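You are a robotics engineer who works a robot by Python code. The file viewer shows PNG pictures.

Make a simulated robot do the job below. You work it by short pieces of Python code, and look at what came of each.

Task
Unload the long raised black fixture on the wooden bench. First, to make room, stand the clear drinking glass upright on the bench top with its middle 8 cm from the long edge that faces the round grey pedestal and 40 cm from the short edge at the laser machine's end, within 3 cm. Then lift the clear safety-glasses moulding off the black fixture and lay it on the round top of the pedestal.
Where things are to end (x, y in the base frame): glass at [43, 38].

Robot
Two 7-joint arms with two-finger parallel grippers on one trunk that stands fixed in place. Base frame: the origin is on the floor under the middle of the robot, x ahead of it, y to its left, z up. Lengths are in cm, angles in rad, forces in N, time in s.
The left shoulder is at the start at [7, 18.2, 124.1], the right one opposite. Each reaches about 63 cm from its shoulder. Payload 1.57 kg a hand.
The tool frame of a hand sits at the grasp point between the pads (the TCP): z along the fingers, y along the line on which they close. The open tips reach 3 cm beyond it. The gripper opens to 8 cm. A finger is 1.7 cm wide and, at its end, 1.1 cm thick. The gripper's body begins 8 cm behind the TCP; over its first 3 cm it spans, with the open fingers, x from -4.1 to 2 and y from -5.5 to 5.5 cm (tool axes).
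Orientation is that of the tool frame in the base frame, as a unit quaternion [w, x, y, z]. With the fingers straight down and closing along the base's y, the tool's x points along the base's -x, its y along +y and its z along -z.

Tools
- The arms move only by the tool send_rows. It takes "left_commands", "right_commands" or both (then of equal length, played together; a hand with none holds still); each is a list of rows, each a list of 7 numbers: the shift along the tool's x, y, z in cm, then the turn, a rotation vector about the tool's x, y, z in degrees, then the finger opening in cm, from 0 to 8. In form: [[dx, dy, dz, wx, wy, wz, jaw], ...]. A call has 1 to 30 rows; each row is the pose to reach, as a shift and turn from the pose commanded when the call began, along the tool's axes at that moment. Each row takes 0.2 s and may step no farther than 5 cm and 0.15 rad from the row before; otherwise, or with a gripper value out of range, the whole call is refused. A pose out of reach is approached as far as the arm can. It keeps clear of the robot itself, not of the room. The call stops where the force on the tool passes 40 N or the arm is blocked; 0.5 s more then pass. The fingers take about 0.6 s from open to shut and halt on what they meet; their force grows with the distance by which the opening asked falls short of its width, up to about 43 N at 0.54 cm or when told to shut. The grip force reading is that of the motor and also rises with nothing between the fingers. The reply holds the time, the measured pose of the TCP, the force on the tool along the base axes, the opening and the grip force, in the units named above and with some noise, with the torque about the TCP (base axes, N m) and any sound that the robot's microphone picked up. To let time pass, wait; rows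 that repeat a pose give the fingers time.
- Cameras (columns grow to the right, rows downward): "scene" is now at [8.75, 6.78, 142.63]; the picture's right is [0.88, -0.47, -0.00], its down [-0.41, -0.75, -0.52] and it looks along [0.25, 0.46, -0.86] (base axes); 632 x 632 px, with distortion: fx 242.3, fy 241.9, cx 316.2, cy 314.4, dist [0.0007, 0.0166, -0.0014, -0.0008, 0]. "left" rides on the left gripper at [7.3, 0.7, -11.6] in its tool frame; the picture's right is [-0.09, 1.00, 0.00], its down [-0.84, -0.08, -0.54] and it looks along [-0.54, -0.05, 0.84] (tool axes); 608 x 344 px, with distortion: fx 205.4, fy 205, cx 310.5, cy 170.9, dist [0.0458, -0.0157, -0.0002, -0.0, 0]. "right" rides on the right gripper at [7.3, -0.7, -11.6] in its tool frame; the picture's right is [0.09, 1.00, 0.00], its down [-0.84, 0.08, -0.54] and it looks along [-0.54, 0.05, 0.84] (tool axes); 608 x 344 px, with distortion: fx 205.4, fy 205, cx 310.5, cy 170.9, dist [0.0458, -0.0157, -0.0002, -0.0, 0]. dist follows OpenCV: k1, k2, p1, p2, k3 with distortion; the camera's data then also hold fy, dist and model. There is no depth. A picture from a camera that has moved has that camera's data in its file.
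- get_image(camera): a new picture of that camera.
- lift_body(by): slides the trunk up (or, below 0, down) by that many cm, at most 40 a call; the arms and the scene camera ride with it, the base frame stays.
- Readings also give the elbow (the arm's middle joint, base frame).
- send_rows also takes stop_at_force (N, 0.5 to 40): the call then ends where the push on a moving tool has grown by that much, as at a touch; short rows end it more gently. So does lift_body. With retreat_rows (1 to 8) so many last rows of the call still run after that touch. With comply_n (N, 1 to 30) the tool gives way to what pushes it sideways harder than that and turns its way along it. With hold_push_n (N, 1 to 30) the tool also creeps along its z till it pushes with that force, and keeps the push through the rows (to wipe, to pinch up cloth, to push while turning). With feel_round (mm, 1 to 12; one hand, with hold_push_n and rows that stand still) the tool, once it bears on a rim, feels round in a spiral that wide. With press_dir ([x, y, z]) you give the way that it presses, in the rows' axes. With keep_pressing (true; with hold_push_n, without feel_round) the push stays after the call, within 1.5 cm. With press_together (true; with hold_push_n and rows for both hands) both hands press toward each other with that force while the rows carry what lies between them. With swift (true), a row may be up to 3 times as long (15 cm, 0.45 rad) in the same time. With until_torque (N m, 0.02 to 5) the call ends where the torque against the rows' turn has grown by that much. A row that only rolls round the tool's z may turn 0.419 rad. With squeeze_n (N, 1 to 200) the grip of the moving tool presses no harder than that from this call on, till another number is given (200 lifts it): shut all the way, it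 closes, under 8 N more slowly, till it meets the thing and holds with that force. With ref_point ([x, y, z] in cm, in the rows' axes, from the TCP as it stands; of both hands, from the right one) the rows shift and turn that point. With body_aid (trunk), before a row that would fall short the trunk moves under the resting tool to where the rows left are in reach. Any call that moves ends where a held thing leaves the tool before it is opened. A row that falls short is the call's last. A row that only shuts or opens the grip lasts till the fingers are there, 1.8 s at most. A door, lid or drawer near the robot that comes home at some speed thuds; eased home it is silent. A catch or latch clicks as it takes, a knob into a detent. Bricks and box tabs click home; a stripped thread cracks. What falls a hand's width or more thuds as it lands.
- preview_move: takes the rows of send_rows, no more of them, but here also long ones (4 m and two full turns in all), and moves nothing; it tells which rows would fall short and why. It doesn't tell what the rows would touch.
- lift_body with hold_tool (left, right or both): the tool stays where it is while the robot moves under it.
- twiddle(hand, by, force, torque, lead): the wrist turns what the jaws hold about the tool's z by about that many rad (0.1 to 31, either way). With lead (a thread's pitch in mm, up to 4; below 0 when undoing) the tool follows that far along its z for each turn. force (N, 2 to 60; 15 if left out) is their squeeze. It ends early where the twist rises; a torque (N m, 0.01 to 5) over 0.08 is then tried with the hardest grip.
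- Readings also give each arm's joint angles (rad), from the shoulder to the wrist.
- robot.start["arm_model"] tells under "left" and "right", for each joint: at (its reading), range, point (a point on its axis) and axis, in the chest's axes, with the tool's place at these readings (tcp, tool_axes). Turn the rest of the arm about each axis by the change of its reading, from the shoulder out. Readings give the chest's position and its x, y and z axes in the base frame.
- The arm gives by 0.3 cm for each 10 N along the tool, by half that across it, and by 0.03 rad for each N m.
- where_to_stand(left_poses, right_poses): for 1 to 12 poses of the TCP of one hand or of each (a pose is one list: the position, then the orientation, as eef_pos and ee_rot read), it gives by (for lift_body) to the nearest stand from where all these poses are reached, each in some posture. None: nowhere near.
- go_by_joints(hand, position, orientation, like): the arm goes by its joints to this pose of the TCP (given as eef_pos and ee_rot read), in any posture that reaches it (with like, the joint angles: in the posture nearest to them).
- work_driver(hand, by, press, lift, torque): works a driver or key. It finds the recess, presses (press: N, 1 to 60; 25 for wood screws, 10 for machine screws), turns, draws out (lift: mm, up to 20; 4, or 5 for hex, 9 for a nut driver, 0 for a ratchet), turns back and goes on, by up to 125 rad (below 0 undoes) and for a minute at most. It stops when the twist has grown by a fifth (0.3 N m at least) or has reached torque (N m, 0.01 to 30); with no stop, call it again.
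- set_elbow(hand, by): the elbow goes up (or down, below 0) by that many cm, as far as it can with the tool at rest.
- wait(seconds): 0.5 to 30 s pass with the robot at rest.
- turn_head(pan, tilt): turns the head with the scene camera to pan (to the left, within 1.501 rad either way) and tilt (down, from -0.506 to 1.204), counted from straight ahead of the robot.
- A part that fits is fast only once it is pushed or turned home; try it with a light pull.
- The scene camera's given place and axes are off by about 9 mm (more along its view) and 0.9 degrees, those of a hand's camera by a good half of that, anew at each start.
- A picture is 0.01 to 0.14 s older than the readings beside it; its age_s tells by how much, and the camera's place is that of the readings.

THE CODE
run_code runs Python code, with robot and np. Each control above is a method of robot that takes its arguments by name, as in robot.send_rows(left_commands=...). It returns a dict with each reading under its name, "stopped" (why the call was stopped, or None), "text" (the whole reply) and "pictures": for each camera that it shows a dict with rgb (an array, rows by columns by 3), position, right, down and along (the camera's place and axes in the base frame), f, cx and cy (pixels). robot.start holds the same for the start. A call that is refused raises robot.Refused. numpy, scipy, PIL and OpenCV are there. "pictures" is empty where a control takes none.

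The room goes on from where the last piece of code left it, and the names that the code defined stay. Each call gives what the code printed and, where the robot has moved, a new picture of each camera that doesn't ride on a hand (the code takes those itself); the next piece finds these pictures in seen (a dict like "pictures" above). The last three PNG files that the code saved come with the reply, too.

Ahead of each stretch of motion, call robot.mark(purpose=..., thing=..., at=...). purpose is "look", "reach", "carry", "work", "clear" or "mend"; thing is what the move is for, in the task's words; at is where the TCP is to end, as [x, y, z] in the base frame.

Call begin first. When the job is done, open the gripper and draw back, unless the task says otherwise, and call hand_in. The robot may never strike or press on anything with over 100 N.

Request:
begin()

```text
The code runs in /workdir/runs/start0.
clock: 0.0
left_eef_pos: [17.98, 21.3, 125.45]
left_ee_rot: [0.0, 0.0, 1.0, -0.002]
left_force: [-0.1, 0.2, 0.4]
left_moment: [0.02, -0.02, 0.01]
left_finger_gap: 8.01
left_gripper_force: 0.1
left_joint angles: [0.215, 2.192, 0.747, 2.086, -0.483, 1.902, -2.234]
left_elbow: [5.64, 35.04, 138.0]
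right_eef_pos: [27.72, 1.83, 125.49]
right_ee_rot: [0.0, 0.0, 1.0, 0.001]
right_force: [-0.4, -0.5, 0.2]
right_moment: [-0.01, -0.01, 0.0]
right_finger_gap: 7.99
right_gripper_force: 0.0
right_joint angles: [2.244, 0.019, -1.347, 1.283, -0.948, 1.932, -1.682]
right_elbow: [23.71, -16.47, 138.22]
trunk travel left (down, up): [-87.9, 6.1]
chest position: [0.19, 0.15, 124.15]
chest axes: [[1.0, 0.0, -0.0014], [0.0, 1.0, -0.0014], [0.0014, 0.0014, 1.0]]
head pan, tilt: [1.077, 1.025]
at 0 s; pictures: scene
```

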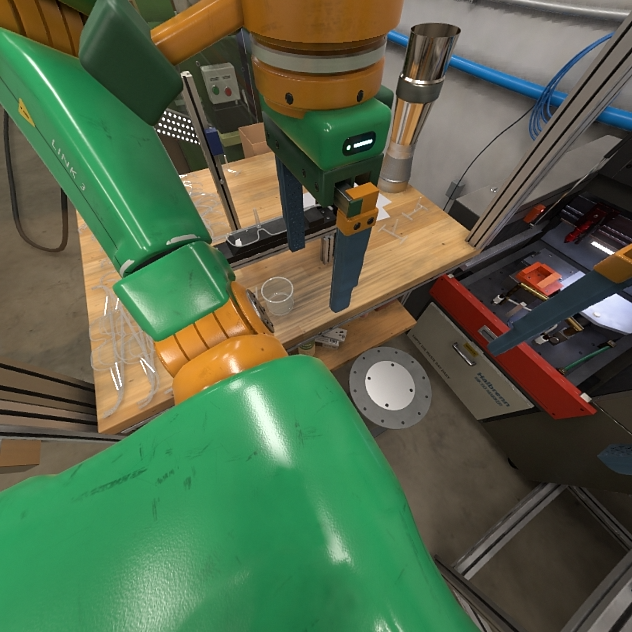

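```python
import numpy as np, cv2, json
from PIL import Image
s=robot.start
print(s.keys())
for k,v in s.items():
    if k not in('pictures','text'): print(k,v)
def show(p,name,scale=2,crop=None):
    im=Image.fromarray(p['rgb'])
    if crop: im=im.crop(crop)
    im=im.resize((int(im.width*scale),int(im.height*scale)),Image.LANCZOS); im.save(name)
P={}
for c in ['scene','left','right']:
    r=robot.get_image(camera=c)
    P[c]=r['pictures'][c]
    print(c,{k:v for k,v in P[c].items() if k!='rgb'})
show(P['scene'],'s.png',3,(150,120,490,460))
show(P['left'],'l.png',2)
show(P['right'],'r.png',2)
```

```text
dict_keys(['stopped', 'text', 'clock', 'left_eef_pos', 'left_ee_rot', 'left_force', 'left_moment', 'left_finger_gap', 'left_gripper_force', 'left_joint angles', 'left_elbow', 'right_eef_pos', 'right_ee_rot', 'right_force', 'right_moment', 'right_finger_gap', 'right_gripper_force', 'right_joint angles', 'right_elbow', 'trunk travel left (down, up)', 'chest position', 'chest axes', 'head pan, tilt', 'pictures', 'arm_model'])
stopped None
clock 0.0
left_eef_pos [17.98, 21.3, 125.45]
left_ee_rot [0.0, 0.0, 1.0, -0.002]
left_force [-0.1, 0.2, 0.4]
left_moment [0.02, -0.02, 0.01]
left_finger_gap 8.01
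left_gripper_force 0.1
left_joint angles [0.215, 2.192, 0.747, 2.086, -0.483, 1.902, -2.234]
left_elbow [5.64, 35.04, 138.0]
right_eef_pos [27.72, 1.83, 125.49]
right_ee_rot [0.0, 0.0, 1.0, 0.001]
right_force [-0.4, -0.5, 0.2]
right_moment [-0.01, -0.01, 0.0]
right_finger_gap 7.99
right_gripper_force 0.0
right_joint angles [2.244, 0.019, -1.347, 1.283, -0.948, 1.932, -1.682]
right_elbow [23.71, -16.47, 138.22]
trunk travel left (down, up) [-87.9, 6.1]
chest position [0.19, 0.15, 124.15]
chest axes [[1.0, 0.0, -0.0014], [0.0, 1.0, -0.0014], [0.0014, 0.0014, 1.0]]
head pan, tilt [1.077, 1.025]
arm_model {'left': {'at': [0.2145, 2.19144, 0.747, 2.08637, -0.48293, 1.90206, -2.23402], 'range': [[-1.15192, 2.96706], [-0.40143, 2.56563], [-2.56563, 2.56563], [0.03491, 2.51327], [-2.86234, 2.86234], [-2.00713, 2.00713], [-3.00197, 3.00197]], 'point': [[6.83, 12.8, 0.01], [6.83, 18.03, 0.02], [6.01, 23.35, 3.74], [5.44, 34.89, 14.01], [9.62, 31.23, 17.98], [17.59, 21.01, 22.44], [17.61, 21.02, 16.94]], 'axis': [[0.0, -1.0, -0.0014], [0.9768, -0.0003, 0.2143], [0.1246, -0.8127, -0.5692], [0.7915, 0.4273, -0.4369], [-0.5819, 0.7453, -0.3253], [0.7877, 0.6161, 0.0025], [-0.002, -0.0015, 1.0]], 'slides': [False, False, False, False, False, False, False], 'tcp': [17.64, 21.04, 1.44], 'tool_axes': [[-1.0, -0.0005, -0.002], [-0.0005, 1.0, 0.0015], [0.002, 0.0015, -1.0]]}, 'right': {'at': [2.24484, 0.0199, -1.34687, 1.28247, -0.94841, 1.93156, -1.68232], 'range': [[-1.15192, 2.96706], [-0.40143, 2.56563], [-2.56563, 2.56563], [0.03491, 2.51327], [-2.86234, 2.86234], [-2.00713, 2.00713], [-3.00197, 3.00197]], 'point': [[6.83, -13.16, -0.03], [6.83, -18.38, -0.04], [11.94, -18.52, 4.06], [23.59, -16.65, 14.03], [26.01, -11.33, 17.56], [27.42, 1.4, 22.45], [27.44, 1.42, 16.95]], 'axis': [[0.0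, -1.0, -0.0014], [0.6252, 0.0011, -0.7804], [0.7803, -0.0207, 0.6251], [-0.6131, -0.2232, 0.7579], [0.1031, 0.9285, 0.3568], [-0.9938, 0.1111, -0.0019], [0.0024, 0.0039, -1.0]], 'slides': [False, False, False, False, False, False, False], 'tcp': [27.47, 1.48, 1.45], 'tool_axes': [[-1.0, -0.0002, -0.0024], [-0.0002, 1.0, 0.0039], [0.0024, 0.0039, -1.0]]}}
scene {'position': array([  8.75,   6.78, 142.63]), 'right': array([ 8.802e-01, -4.746e-01, -5.000e-04]), 'down': array([-0.4062, -0.7528, -0.518 ]), 'along': array([ 0.2454,  0.4562, -0.8554]), 'f': 242.3, 'cx': 316.2, 'cy': 314.4, 'fy': 241.9, 'dist': array([ 0.0007,  0.0166, -0.0014, -0.0008,  0.    ]), 'model': 'radial', 'age_s': 0.016}
left {'position': array([ 10.71,  22.07, 137.12]), 'right': array([ 0.0928,  0.9957, -0.0014]), 'down': array([ 0.8376, -0.0773,  0.5408]), 'along': array([ 0.5383, -0.0513, -0.8411]), 'f': 205.4, 'cx': 310.5, 'cy': 170.9, 'fy': 205.0, 'dist': array([ 0.0458, -0.0157, -0.0002, -0.    ,  0.    ]), 'model': 'radial', 'age_s': 0.025}
right {'position': array([ 20.5 ,   1.  , 136.91]), 'right': array([-0.0938,  0.9956,  0.0017]), 'down': array([0.8365, 0.0778, 0.5425]), 'along': array([ 0.54  ,  0.0523, -0.84  ]), 'f': 205.4, 'cx': 310.5, 'cy': 170.9, 'fy': 205.0, 'dist': array([ 0.0458, -0.0157, -0.0002, -0.    ,  0.    ]), 'model': 'radial', 'age_s': 0.042}
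at 0 s; pictures: s.png, l.png, r.png
```

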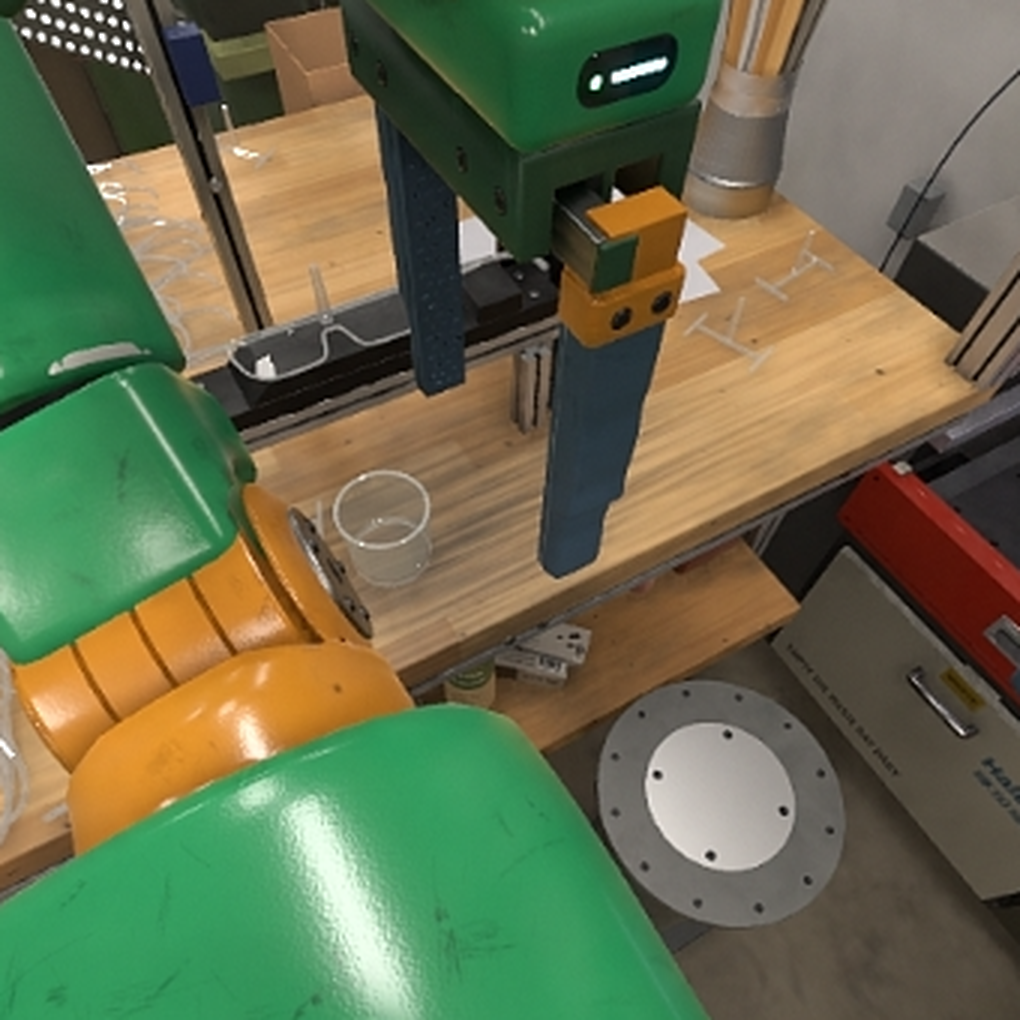

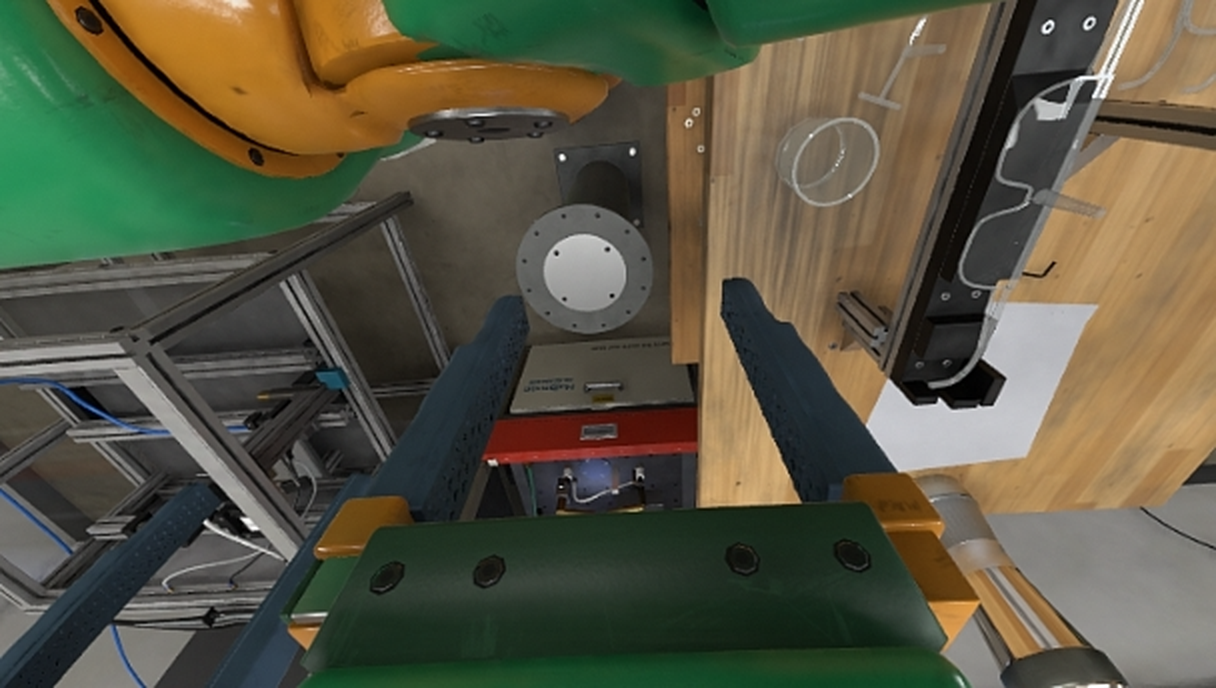

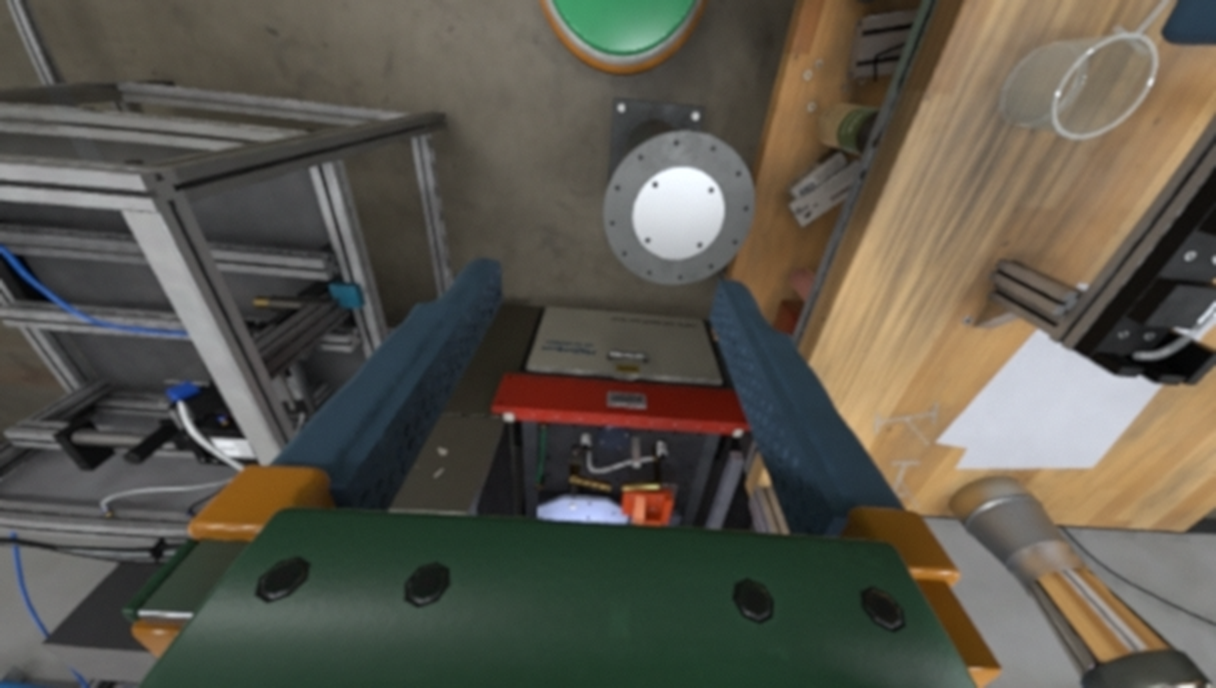

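```python
from PIL import ImageDraw
def zoom(p,name,crop,scale,step=10,pts=None):
    im=Image.fromarray(p['rgb']).crop(crop)
    im=im.resize((int(im.width*scale),int(im.height*scale)),Image.BICUBIC)
    d=ImageDraw.Draw(im)
    x0,y0,x1,y1=crop
    for x in range((x0+step-1)//step*step,x1,step):
        X=(x-x0+.5)*scale; d.line([X,0,X,6],fill=(255,0,0)); d.text((X+1,6),str(x),fill=(255,0,0))
    for y in range((y0+step-1)//step*step,y1,step):
        Y=(y-y0+.5)*scale; d.line([0,Y,6,Y],fill=(255,0,0)); d.text((7,Y-4),str(y),fill=(255,0,0))
    if pts is not None:
        for u,v in pts:
            X=(u-x0+.5)*scale;Y=(v-y0+.5)*scale
            d.ellipse([X-2,Y-2,X+2,Y+2],fill=(255,0,255))
    im.save(name)
def K(p): return np.array([[p['f'],0,p['cx']],[0,p['fy'],p['cy']],[0,0,1.]])
def Rc(p): return np.stack([p['right'],p['down'],p['along']],1)
def ray(p,uv):
    n=cv2.undistortPoints(np.array([[uv]],float),K(p),np.array(p['dist']))[0,0]
    d=Rc(p)@np.array([n[0],n[1],1]); return np.array(p['position'],float),d/np.linalg.norm(d)
def proj(p,X):
    X=np.atleast_2d(np.array(X,float)); c=(X-p['position'])@Rc(p)
    return cv2.projectPoints(c,np.zeros(3),np.zeros(3),K(p),np.array(p['dist']))[0][:,0]
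def onz(p,uv,z):
    o,d=ray(p,uv); return o+d*(z-o[2])/d[2]
def tri(obs):
    A=np.zeros((3,3));b=np.zeros(3);rs=[]
    for p,uv in obs:
        o,d=ray(p,uv);M=np.eye(3)-np.outer(d,d);A+=M;b+=M@o;rs.append((o,M))
    X=np.linalg.solve(A,b); return X,[round(float(np.linalg.norm(M@(X-o))),2) for o,M in rs]
np.set_printoptions(precision=2,suppress=True)
zoom(P['scene'],'s.png',(210,180,350,330),7)
zoom(P['left'],'l.png',(380,0,600,220),5)
zoom(P['right'],'r.png',(420,0,608,220),5)
```

```text
at 0 s; pictures: s.png, l.png, r.png
```

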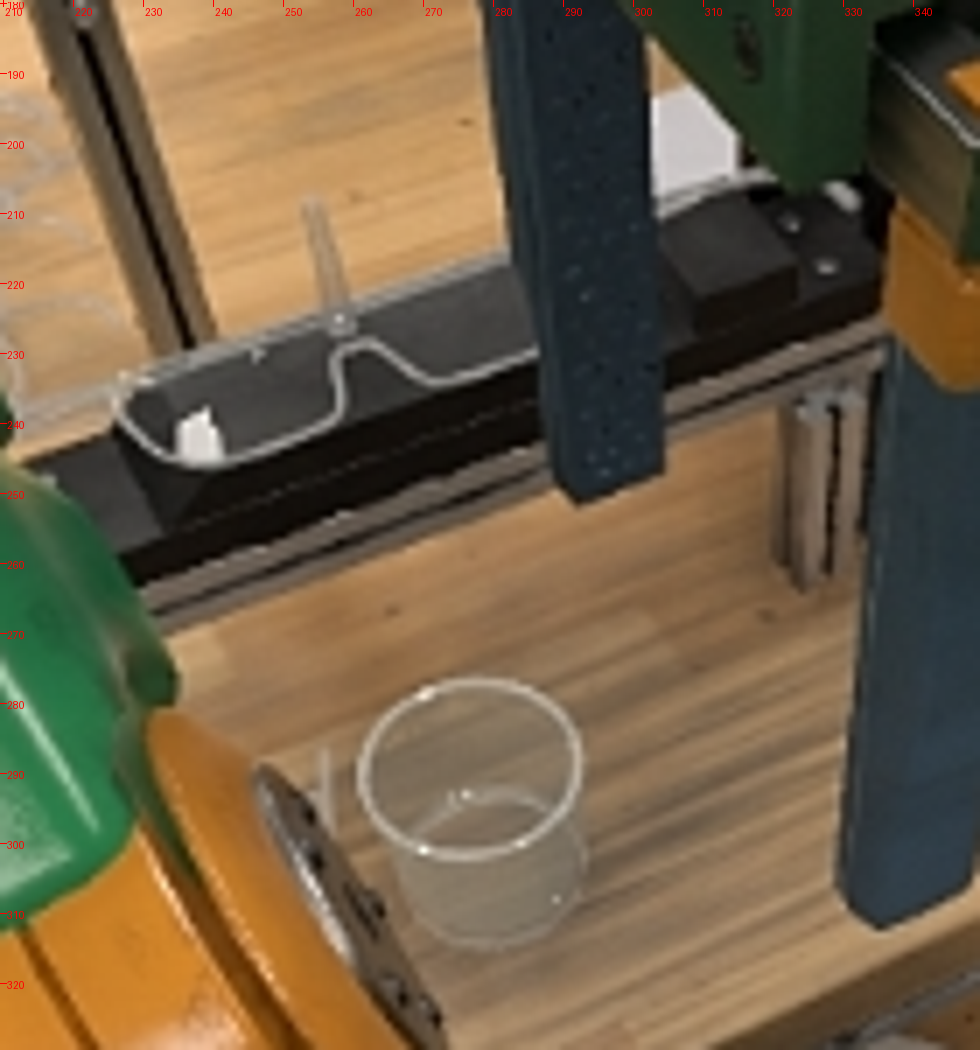

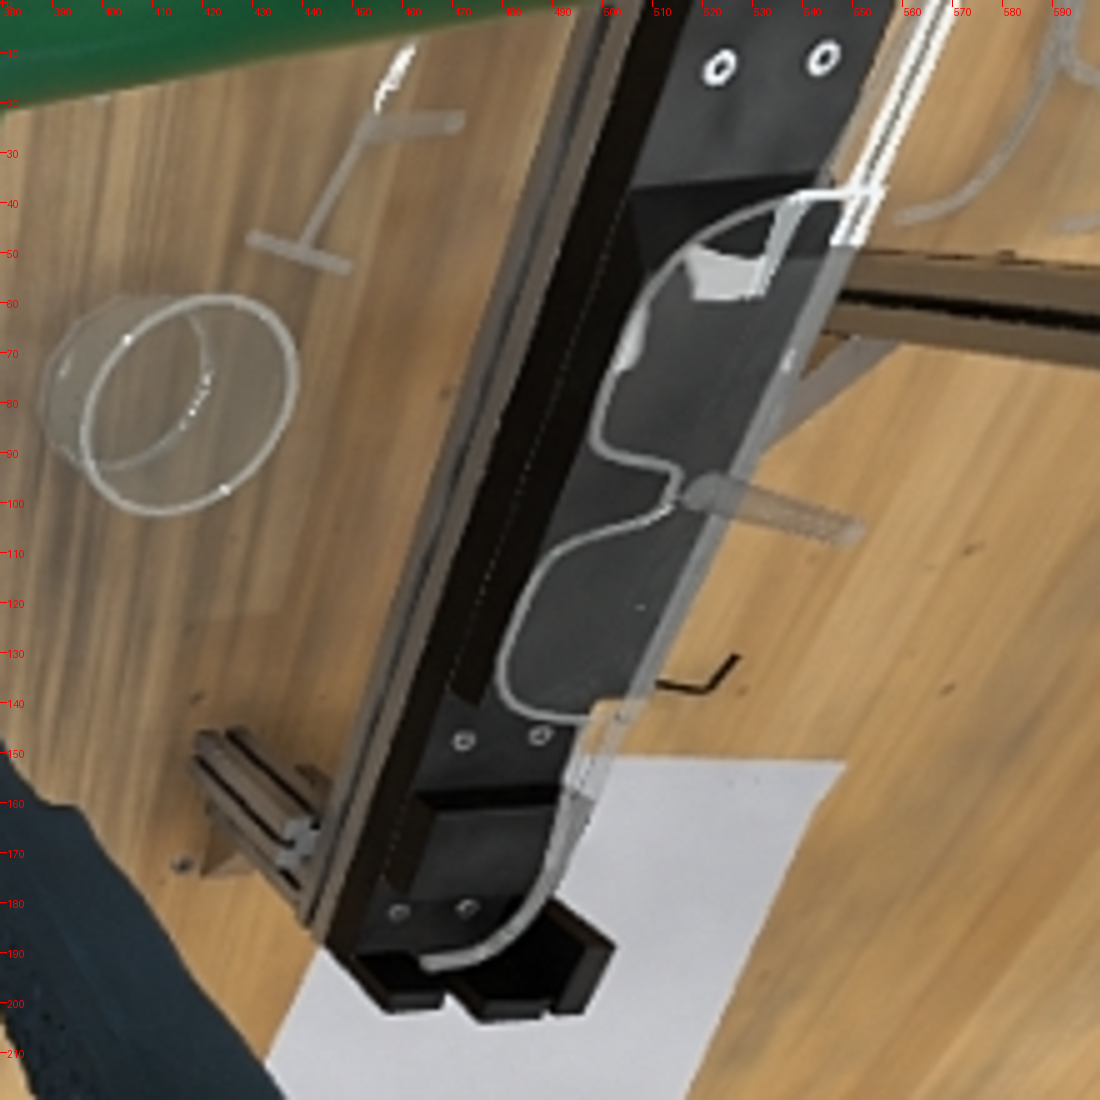

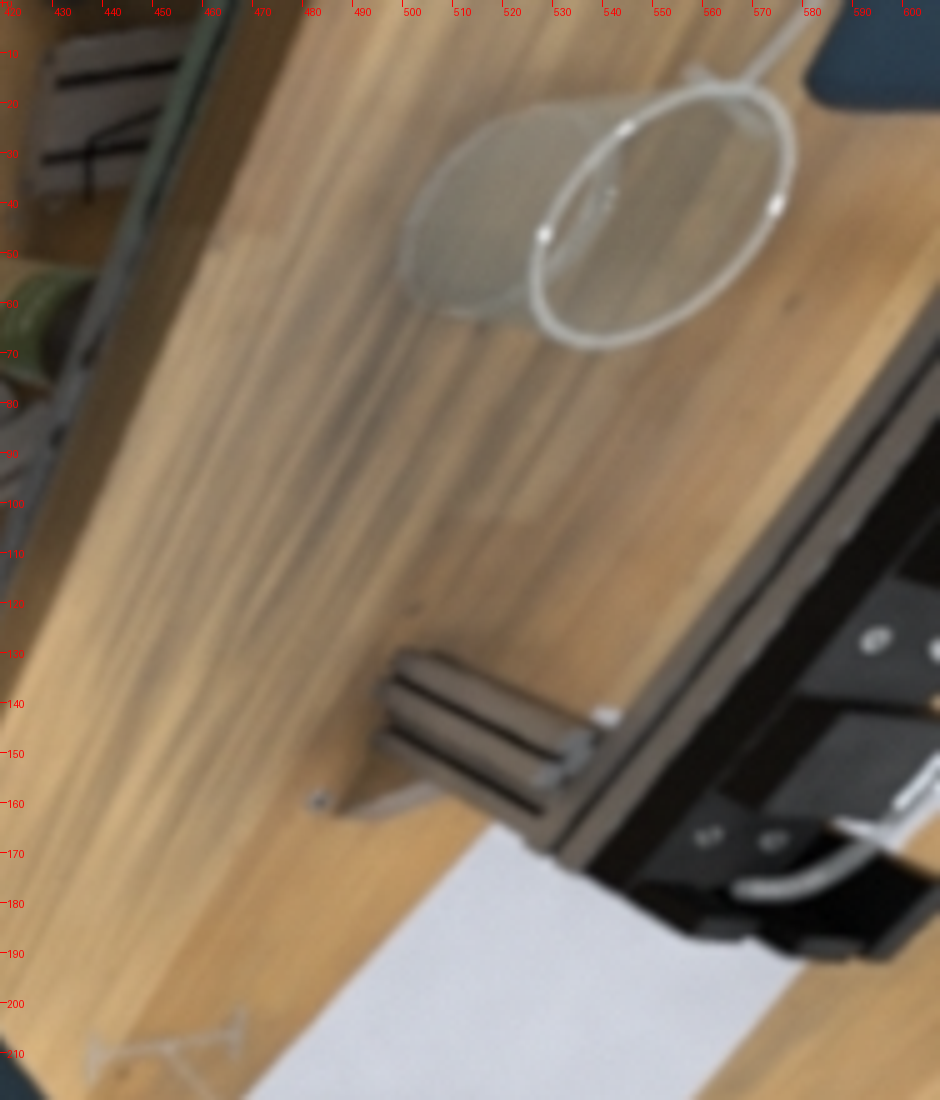

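```python
def zz(x0,y0,s): return lambda X,Y:(x0+X/s-.5,y0+Y/s-.5)
zs=zz(210,180,7);zl=zz(380,0,5);zr=zz(420,0,5)
S,L,R=P['scene'],P['left'],P['right']
obs={'rim':[(S,zs(470,768)),(L,zl(189,405)),(R,zr(663,215))],
'bot':[(S,zs(492,868)),(L,zl(127,383)),(R,zr(510,210))],
'knot1':[(S,zs(392,610)),(L,zl(445,393)),(R,zr(793,302))],
'knot2':[(S,zs(767,614)),(L,zl(197,697)),(R,zr(414,608))],
'scr1':[(S,zs(826,266)),(L,zl(399,912)),(R,zr(708,836))],
'scr2':[(S,zs(791,223)),(L,zl(468,907)),(R,zr(774,840))],
'scr3':[(L,zl(463,741)),(R,zr(876,640))],
'sprue_top':[(S,zs(311,203)),(L,zl(857,533))],
'sprue_base':[(S,zs(340,322)),(L,zl(695,492))],
'temple_end':[(S,zs(855,207)),(L,zl(422,963)),(R,zr(735,887))],
}
for k,o in obs.items(): print(k,*tri(o))
zoom(S,'s.png',(340,335,440,435),9)
zoom(L,'l.png',(245,60,345,175),8)
zoom(R,'r.png',(290,40,390,150),8)
```

```text
rim [17.91 40.42 97.37] [1.31, 1.05, 0.59]
bot [17.95 40.49 91.39] [1.36, 1.14, 0.6]
knot1 [19.57 53.01 91.81] [1.65, 1.19, 0.7]
knot2 [32.4  46.04 91.52] [1.48, 0.9, 0.78]
scr1 [ 35.87  48.49 104.71] [1.45, 0.79, 0.74]
scr2 [ 35.8   50.88 104.82] [1.44, 0.79, 0.73]
scr3 [ 28.94  47.75 104.83] [0.27, 0.27]
sprue_top [ 16.75  40.84 119.43] [0.73, 0.73]
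sprue_base [ 16.94  41.35 115.85] [0.78, 0.78]
temple_end [ 36.97  48.6  106.46] [1.47, 0.79, 0.78]
at 0 s; pictures: s.png, l.png, r.png
```

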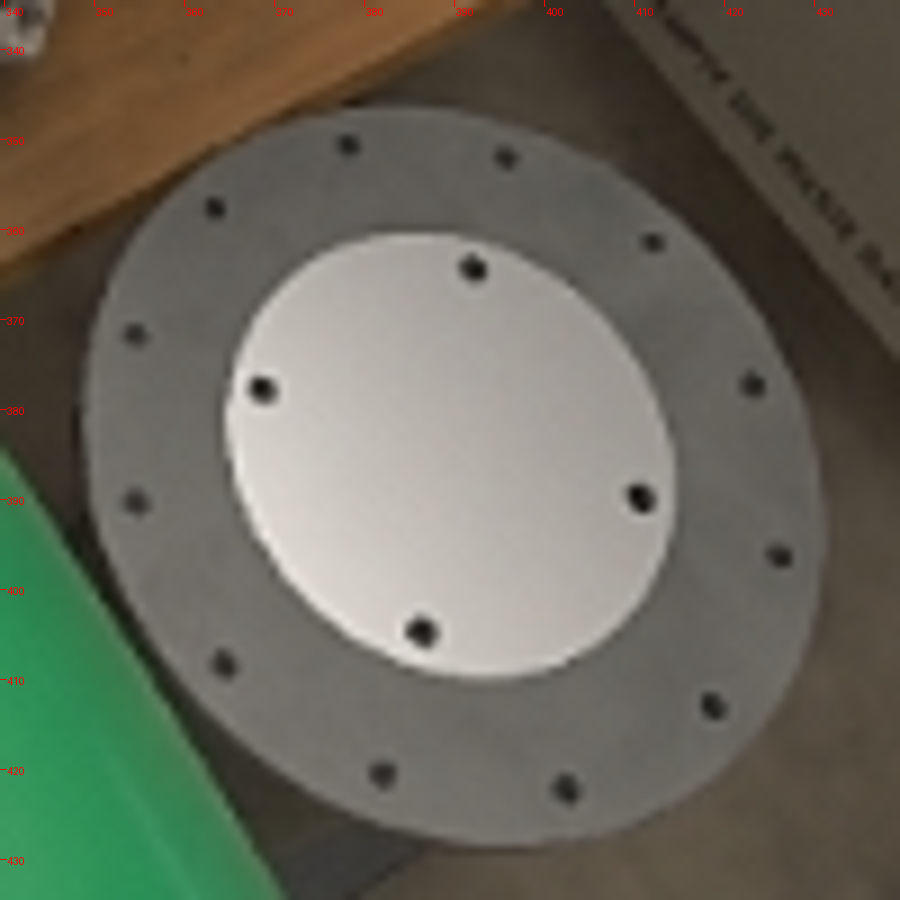

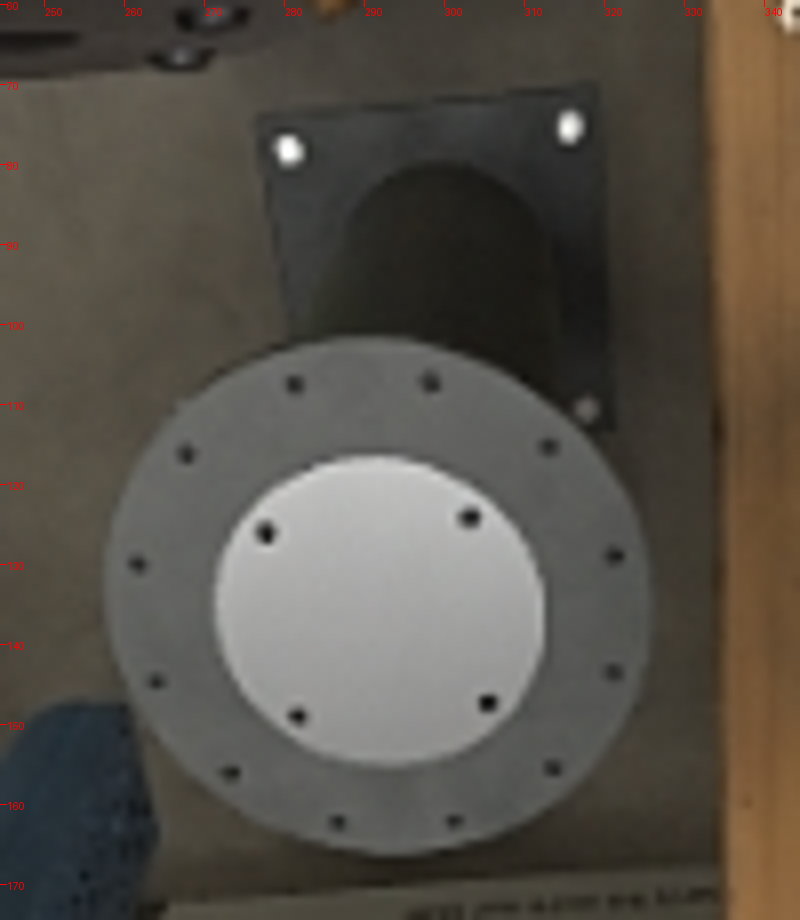

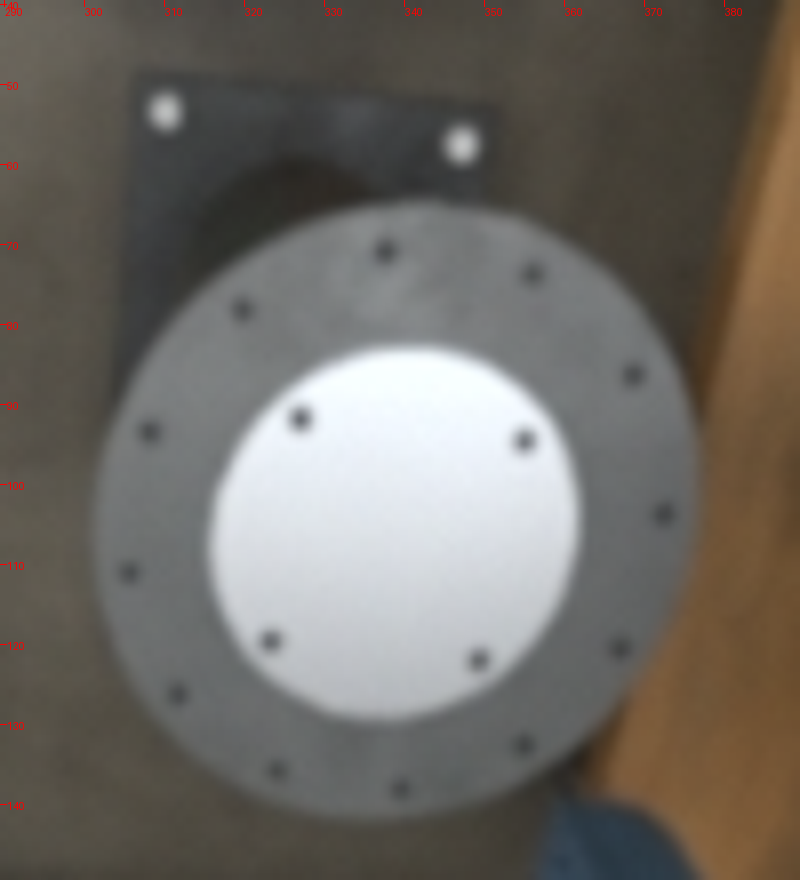

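```python
from scipy.optimize import least_squares
from scipy.spatial.transform import Rotation as Rot
zs2=zz(340,335,9);zl2=zz(245,60,8);zr2=zz(290,40,8)
obs.update({'p1':[(S,zs2(422,632)),(L,zl2(265,532)),(R,zr2(301,418))],
'p2':[(S,zs2(262,389)),(L,zl2(470,517)),(R,zr2(524,441))],
'p3':[(S,zs2(473,268)),(L,zl2(488,703)),(R,zr2(478,660))],
'p4':[(S,zs2(640,497)),(L,zl2(297,716)),(R,zr2(271,641))],
'f1':[(L,zl2(288,149)),(R,zr2(165,111))],
'f2':[(L,zl2(569,127)),(R,zr2(461,144))],
'brk':[(L,zl(181,864)),(R,zr(319,802))],
})
S['cam']='scene';L['cam']='left';R['cam']='right'
CAL={c:np.zeros(6) for c in P}
def cor(p,cal=None):
    c=(cal or CAL)[p['cam']]; q=dict(p); M=Rc(p)
    U,_,Vt=np.linalg.svd(M);M=U@Vt
    q['position']=np.array(p['position'])+M@c[:3]
    M2=M@Rot.from_rotvec(np.radians(c[3:])).as_matrix()
    q['right'],q['down'],q['along']=M2.T
    return q
def BA(obs,extra=None,sig=0.6):
    names=list(obs); cams=['scene','left','right']
    X0=np.concatenate([np.concatenate([CAL[c] for c in cams])]+[tri([(cor(p),uv) for p,uv in obs[k]])[0] for k in names])
    pri=np.array([.55,.55,.8,.55,.55,.55]+[.3,.3,.45,.32,.32,.32]*2)
    def res(x):
        cal={c:x[6*i:6*i+6] for i,c in enumerate(cams)}
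        pts={k:x[18+3*i:21+3*i] for i,k in enumerate(names)}
        r=[x[:18]/pri]; cache={}
        for k in names:
            for p,uv in obs[k]:
                if id(p) not in cache: cache[id(p)]=cor(p,cal)
                r.append((proj(cache[id(p)],pts[k])[0]-uv)/sig)
        if extra: r.append(np.array(extra(pts,cal)))
        return np.concatenate(r)
    o=least_squares(res,X0,loss='soft_l1',f_scale=2)
    x=o.x; C=np.linalg.inv(o.jac.T@o.jac); sd=np.sqrt(np.diag(C))
    for i,c in enumerate(cams): CAL[c]=x[6*i:6*i+6]; print(c,CAL[c],sd[6*i:6*i+6])
    pts={k:x[18+3*i:21+3*i] for i,k in enumerate(names)}
    for i,k in enumerate(names): print(k,pts[k],sd[18+3*i:21+3*i],[round(float(np.linalg.norm(proj(cor(p),pts[k])[0]-uv)),1) for p,uv in obs[k]])
    return pts
pts=BA(obs)
zoom(S,'s.png',(370,160,510,300),7)
zoom(L,'l.png',(330,130,608,280),4)
zoom(R,'r.png',(360,150,608,280),5)
```

```text
scene [ 0.8   0.06  0.29 -0.38  0.89  0.47] [0.47 0.37 0.42 0.33 0.41 0.27]
left [-0.12 -0.32 -0.8   0.08  0.2  -0.2 ] [0.29 0.28 0.42 0.25 0.3  0.27]
right [ 0.15  0.19  0.36 -0.05 -0.06  0.21] [0.3  0.26 0.38 0.25 0.29 0.25]
rim [18.47 41.09 95.95] [0.36 0.81 1.12] [0.3, 0.1, 0.2]
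bot [18.51 41.07 89.95] [0.37 0.85 1.31] [0.3, 0.4, 0.3]
knot1 [20.34 54.48 89.71] [0.41 1.29 1.45] [0.3, 0.1, 0.1]
knot2 [33.68 47.2  89.4 ] [0.63 1.05 1.39] [0.3, 0.1, 0.1]
scr1 [ 37.46  50.   102.96] [0.67 1.05 0.98] [0.2, 0.1, 0.2]
scr2 [ 37.42  52.58 103.  ] [0.69 1.13 0.99] [0.2, 0.2, 0.1]
scr3 [ 29.64  49.88 103.09] [0.51 1.04 0.97] [0.1, 0.1]
sprue_top [ 20.66  52.96 109.34] [0.48 1.43 1.13] [0.4, 0.2]
sprue_base [ 20.06  50.76 106.7 ] [0.44 1.26 1.13] [0.1, 0.0]
temple_end [ 38.67  50.19 104.69] [0.7  1.04 0.93] [0.3, 0.2, 0.2]
p1 [34.98  8.02 67.08] [0.76 0.37 2.36] [0.1, 0.1, 0.0]
p2 [35.13 17.19 66.93] [0.76 0.44 2.31] [0.1, 0.1, 0.1]
p3 [44.22 17.07 67.16] [1.06 0.45 2.41] [0.1, 0.0, 0.1]
p4 [44.14  7.93 67.13] [1.08 0.39 2.48] [0.1, 0.0, 0.1]
f1 [28.82  2.05  1.  ] [0.94 0.75 7.07] [0.1, 0.1]
f2 [29.03 23.39  1.29] [0.95 0.91 6.92] [0.0, 0.0]
brk [43.76 48.21 89.61] [0.89 1.11 1.42] [0.4, 0.3]
at 0 s; pictures: s.png, l.png, r.png
```

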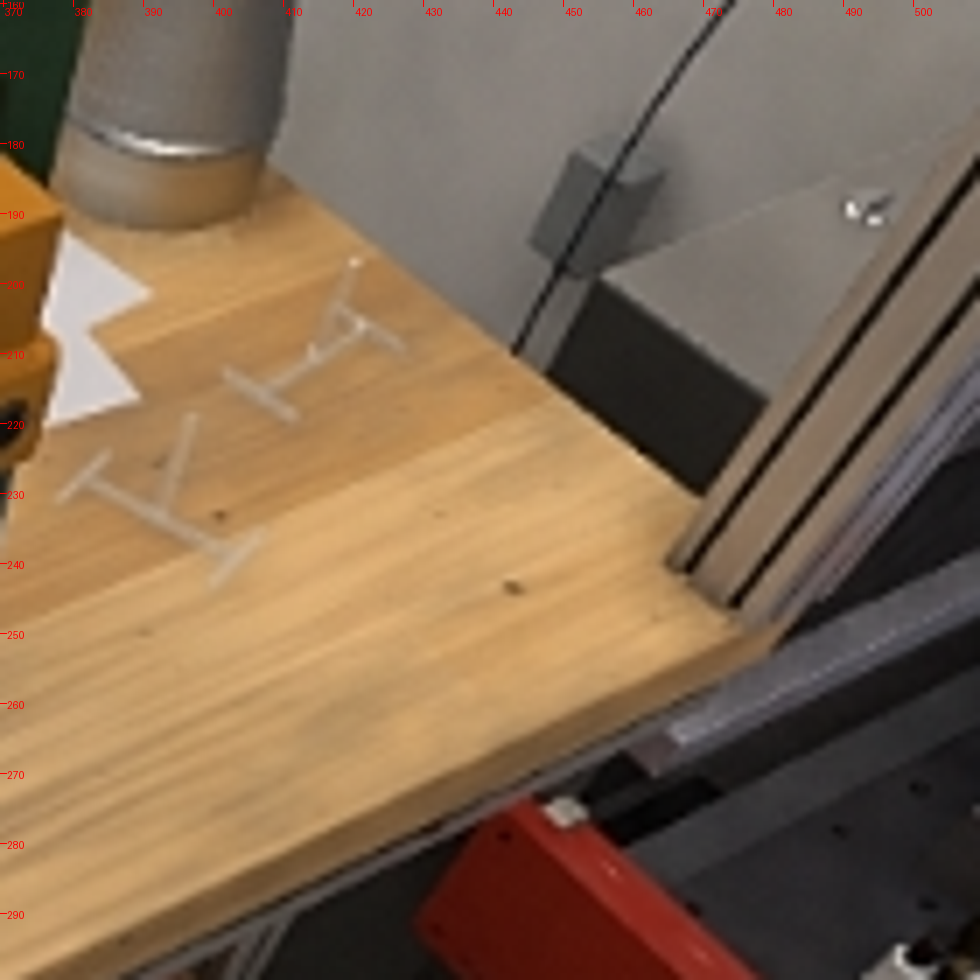

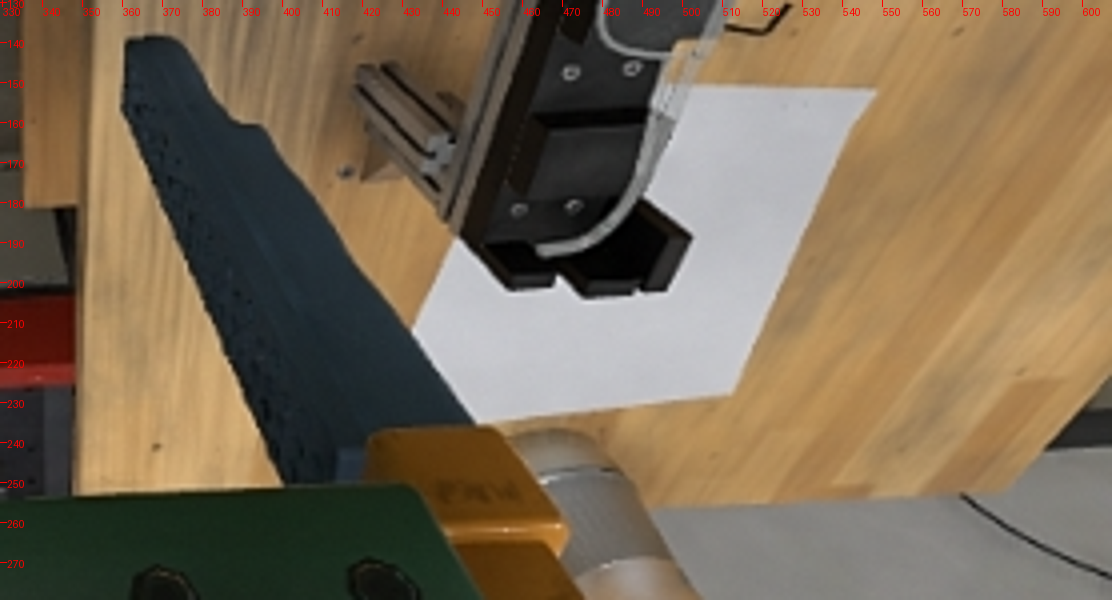

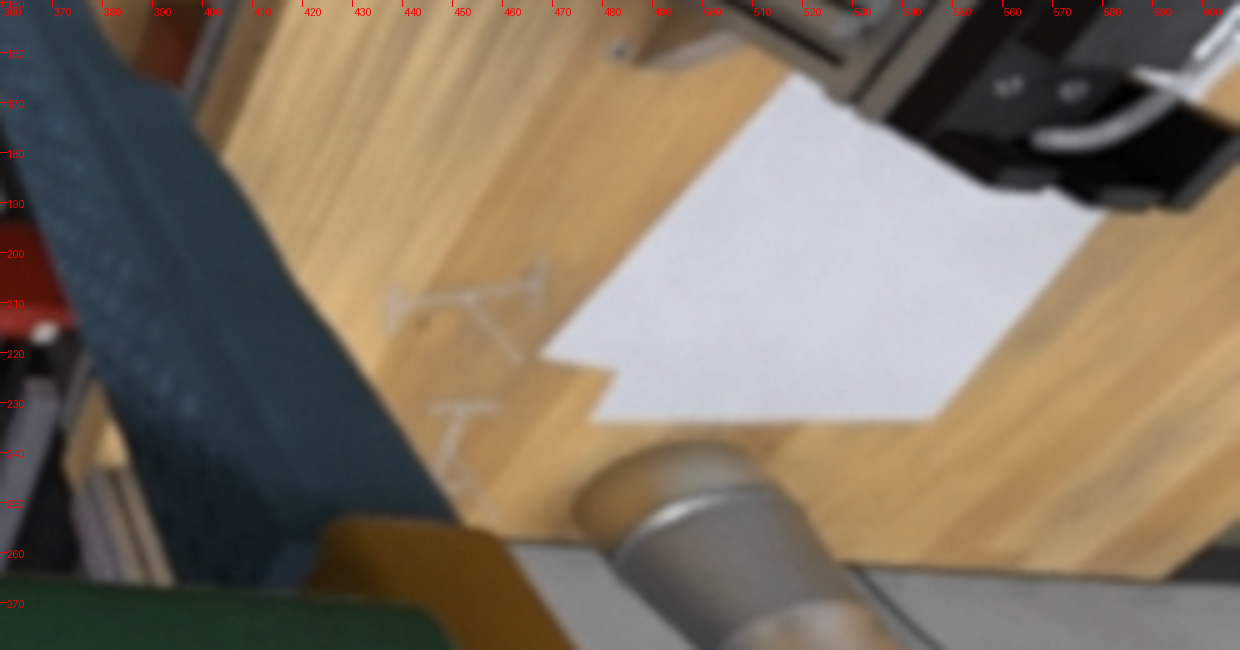

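```python
zs3=zz(370,160,7);zl3=zz(330,130,4);zr3=zz(360,150,5)
obs.update({'knot3':[(S,zs3(513,588)),(L,zl3(156,447))],
'knot4':[(S,zs3(220,516)),(R,zr3(421,323))],
'pap1':[(S,zs3(143,400)),(R,zr3(537,359))],
'pap2':[(S,zs3(155,294)),(R,zr3(588,423))],
'pap3':[(L,zl3(733,393)),(R,zr3(936,418))],
})
bench=['knot1','knot2','knot3','knot4','pap1','pap2','pap3']
def extra(pts,cal):
    zb=np.mean([pts[k][2] for k in bench])
    return [(pts[k][2]-zb)/0.05 for k in bench]+[(pts[k][2]-1.5)/1 for k in('f1','f2')]
pts=BA(obs,extra,0.4)
zb=pts['knot1'][2]
Sc,Lc,Rr=cor(S),cor(L),cor(R)
print('long edge',[onz(Sc,zs3(*q),zb) for q in [(30,975),(400,805),(740,640)]],[onz(Lc,zl3(*q),zb) for q in [(95,10),(80,480)]])
print('short edge',[onz(Sc,zs3(*q),zb) for q in [(275,168),(520,357),(700,492)]],[onz(Lc,zl3(*q),zb) for q in [(670,509),(1000,491)]])
print('rim',[onz(Lc,zl(*q),pts['rim'][2]) for q in [(220,295),(298,370),(160,517),(80,440)]])
print('rim r',[np.linalg.norm(onz(Lc,zl(*q),pts['rim'][2])-pts['rim']) for q in [(220,295),(298,370),(160,517),(80,440)]])
print('bot r',[np.linalg.norm(onz(Sc,zs(*q),pts['bot'][2])-pts['bot']) for q in [(588,860),(490,948),(396,875),(492,788)]])
print('ped',[onz(Lc,zl2(*q),67) for q in [(103,595),(655,605),(375,336),(390,856)]])
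print('mould',[onz(Lc,zl(*q),pts['sprue_base'][2]) for q in [(800,192),(640,310),(594,435),(678,480),(550,555),(500,670),(590,720),(880,190),(760,460),(640,700),(945,0),(580,800),(540,900),(422,963)]])
```

```text
scene [ 0.67  0.14  0.32 -0.36  1.04  0.52] [0.35 0.29 0.39 0.25 0.28 0.23]
left [-0.22 -0.3  -0.86  0.08  0.2  -0.25] [0.28 0.26 0.4  0.2  0.24 0.24]
right [ 0.26  0.24  0.4   0.01 -0.18  0.18] [0.29 0.25 0.38 0.21 0.23 0.23]
rim [18.48 41.05 95.91] [0.34 0.51 0.64] [0.3, 0.1, 0.0]
bot [18.52 41.01 89.93] [0.35 0.51 0.7 ] [0.3, 0.3, 0.1]
knot1 [20.37 54.58 89.5 ] [0.38 0.67 0.7 ] [0.2, 0.2, 0.0]
knot2 [33.66 47.04 89.49] [0.43 0.57 0.7 ] [0.3, 0.2, 0.3]
scr1 [ 37.51  50.01 102.86] [0.47 0.65 0.6 ] [0.2, 0.0, 0.1]
scr2 [ 37.49  52.62 102.88] [0.48 0.69 0.6 ] [0.2, 0.1, 0.1]
scr3 [ 29.69  49.91 102.98] [0.4  0.64 0.59] [0.1, 0.1]
sprue_top [ 20.73  53.19 109.09] [0.4  0.95 0.77] [0.3, 0.2]
sprue_base [ 20.09  50.87 106.52] [0.38 0.83 0.76] [0.1, 0.1]
temple_end [ 38.73  50.21 104.59] [0.49 0.66 0.58] [0.3, 0.3, 0.3]
p1 [34.91  7.94 67.3 ] [0.45 0.37 0.95] [0.1, 0.1, 0.1]
p2 [35.07 17.09 67.12] [0.46 0.38 0.96] [0.1, 0.1, 0.1]
p3 [44.14 16.96 67.33] [0.55 0.39 0.98] [0.0, 0.0, 0.1]
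p4 [44.05  7.85 67.34] [0.54 0.38 0.98] [0.2, 0.0, 0.1]
f1 [28.74  1.91  1.42] [0.57 0.59 0.94] [0.1, 0.1]
f2 [28.98 23.2   1.44] [0.58 0.6  0.94] [0.1, 0.1]
brk [43.79 48.18 89.54] [0.54 0.63 0.74] [0.3, 0.3]
knot3 [72.   37.03 89.49] [0.92 0.53 0.7 ] [0.0, 0.0]
knot4 [63.57 46.81 89.49] [0.77 0.61 0.7 ] [0.3, 0.3]
pap1 [65.71 55.12 89.49] [0.81 0.72 0.7 ] [0.2, 0.2]
pap2 [71.23 61.31 89.5 ] [0.9  0.82 0.7 ] [0.1, 0.1]
pap3 [68.52 83.14 89.5 ] [0.89 1.12 0.7 ] [0.2, 0.2]
long edge [array([40.97, 30.55, 89.5 ]), array([59.05, 30.06, 89.5 ]), array([78.26, 29.91, 89.5 ])] [array([30.24, 30.73, 89.5 ]), array([76.05, 30.41, 89.5 ])]
short edge [array([83.66, 66.77, 89.5 ]), array([83.76, 48.69, 89.5 ]), array([83.97, 37.47, 89.5 ])] [array([83.93, 83.92, 89.5 ]), array([ 83.65, 112.09,  89.5 ])]
rim [array([14.93, 41.4 , 95.91]), array([17.66, 44.72, 95.91]), array([22.5 , 40.75, 95.91]), array([19.31, 37.24, 95.91])]
rim r [np.float64(3.5669760458147177), np.float64(3.756648082073825), np.float64(4.028495588367552), np.float64(3.8987441767057214)]
bot r [np.float64(3.5814960924456907), np.float64(3.524274583291677), np.float64(3.4679364817421057), np.float64(3.563970354040819)]
ped [array([37.4,  0. , 67. ]), array([40.04, 25.08, 67.  ]), array([27.04, 13.95, 67.  ]), array([52.4 , 11.17, 67.  ])]
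mould [array([ 12.75,  50.22, 106.52]), array([ 15.12,  47.37, 106.52]), array([ 18.21,  47.43, 106.52]), array([ 19.69,  50.24, 106.52]), array([ 21.57,  47.5 , 106.52]), array([ 25.19,  47.34, 106.52]), array([ 27.25,  50.77, 106.52]), array([ 12.87,  52.2 , 106.52]), array([ 19.34,  52.26, 106.52]), array([ 26.66,  52.05, 106.52]), array([  9.03,  51.84, 106.52]), array([ 30.31,  51.62, 106.52]), array([ 34.49,  51.82, 106.52]), array([ 37.13,  48.59, 106.52])]
at 0 s; pictures: none, as the robot has not moved
```

```python
from scipy.ndimage import map_coordinates
from scipy.optimize import minimize
def circ(c,r,n=90):
    a=np.linspace(0,2*np.pi,n,endpoint=False); return np.array(c)+r*np.stack([np.cos(a),np.sin(a),0*a],1)
def samp(p,X,ch=2):
    uv=proj(p,X); return map_coordinates(p['rgb'][...,ch].astype(float),[uv[:,1],uv[:,0]],order=1,mode='nearest')
for p in (Sc,Lc,Rr):
    z=pts['rim'][2]
    o=minimize(lambda x:-np.minimum(samp(p,circ([x[0],x[1],z],x[2])),185).mean(),[18.48,41.05,3.65],method='Nelder-Mead',options=dict(initial_simplex=np.array([18.48,41.05,3.65])+np.vstack([np.zeros(3),.1*np.eye(3)])))
    print(o.x,[ (round(r,2),int(np.median(samp(p,circ([o.x[0],o.x[1],z],r))))) for r in np.arange(3.3,4.1,.05).tolist()])
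zoom(S,'s.png',(130,30,300,260),5)
zoom(L,'l.png',(380,45,450,115),13)
zoom(S,'r.png',(245,265,305,325),15)
```

```text
[18.59 41.09  3.64] [(3.3, 102), (3.35, 107), (3.4, 115), (3.45, 124), (3.5, 133), (3.55, 140), (3.6, 144), (3.65, 146), (3.7, 142), (3.75, 137), (3.8, 128), (3.85, 117), (3.9, 108), (3.95, 99), (4.0, 91), (4.05, 87)]
[18.67 41.02  3.65] [(3.3, 94), (3.35, 99), (3.4, 105), (3.45, 115), (3.5, 124), (3.55, 134), (3.6, 141), (3.65, 143), (3.7, 140), (3.75, 132), (3.8, 120), (3.85, 109), (3.9, 98), (3.95, 89), (4.0, 85), (4.05, 82)]
[18.64 41.09  3.63] [(3.3, 117), (3.35, 123), (3.4, 130), (3.45, 138), (3.5, 145), (3.55, 152), (3.6, 155), (3.65, 155), (3.7, 152), (3.75, 147), (3.8, 140), (3.85, 131), (3.9, 123), (3.95, 115), (4.0, 109), (4.05, 105)]
at 0 s; pictures: s.png, l.png, r.png
```

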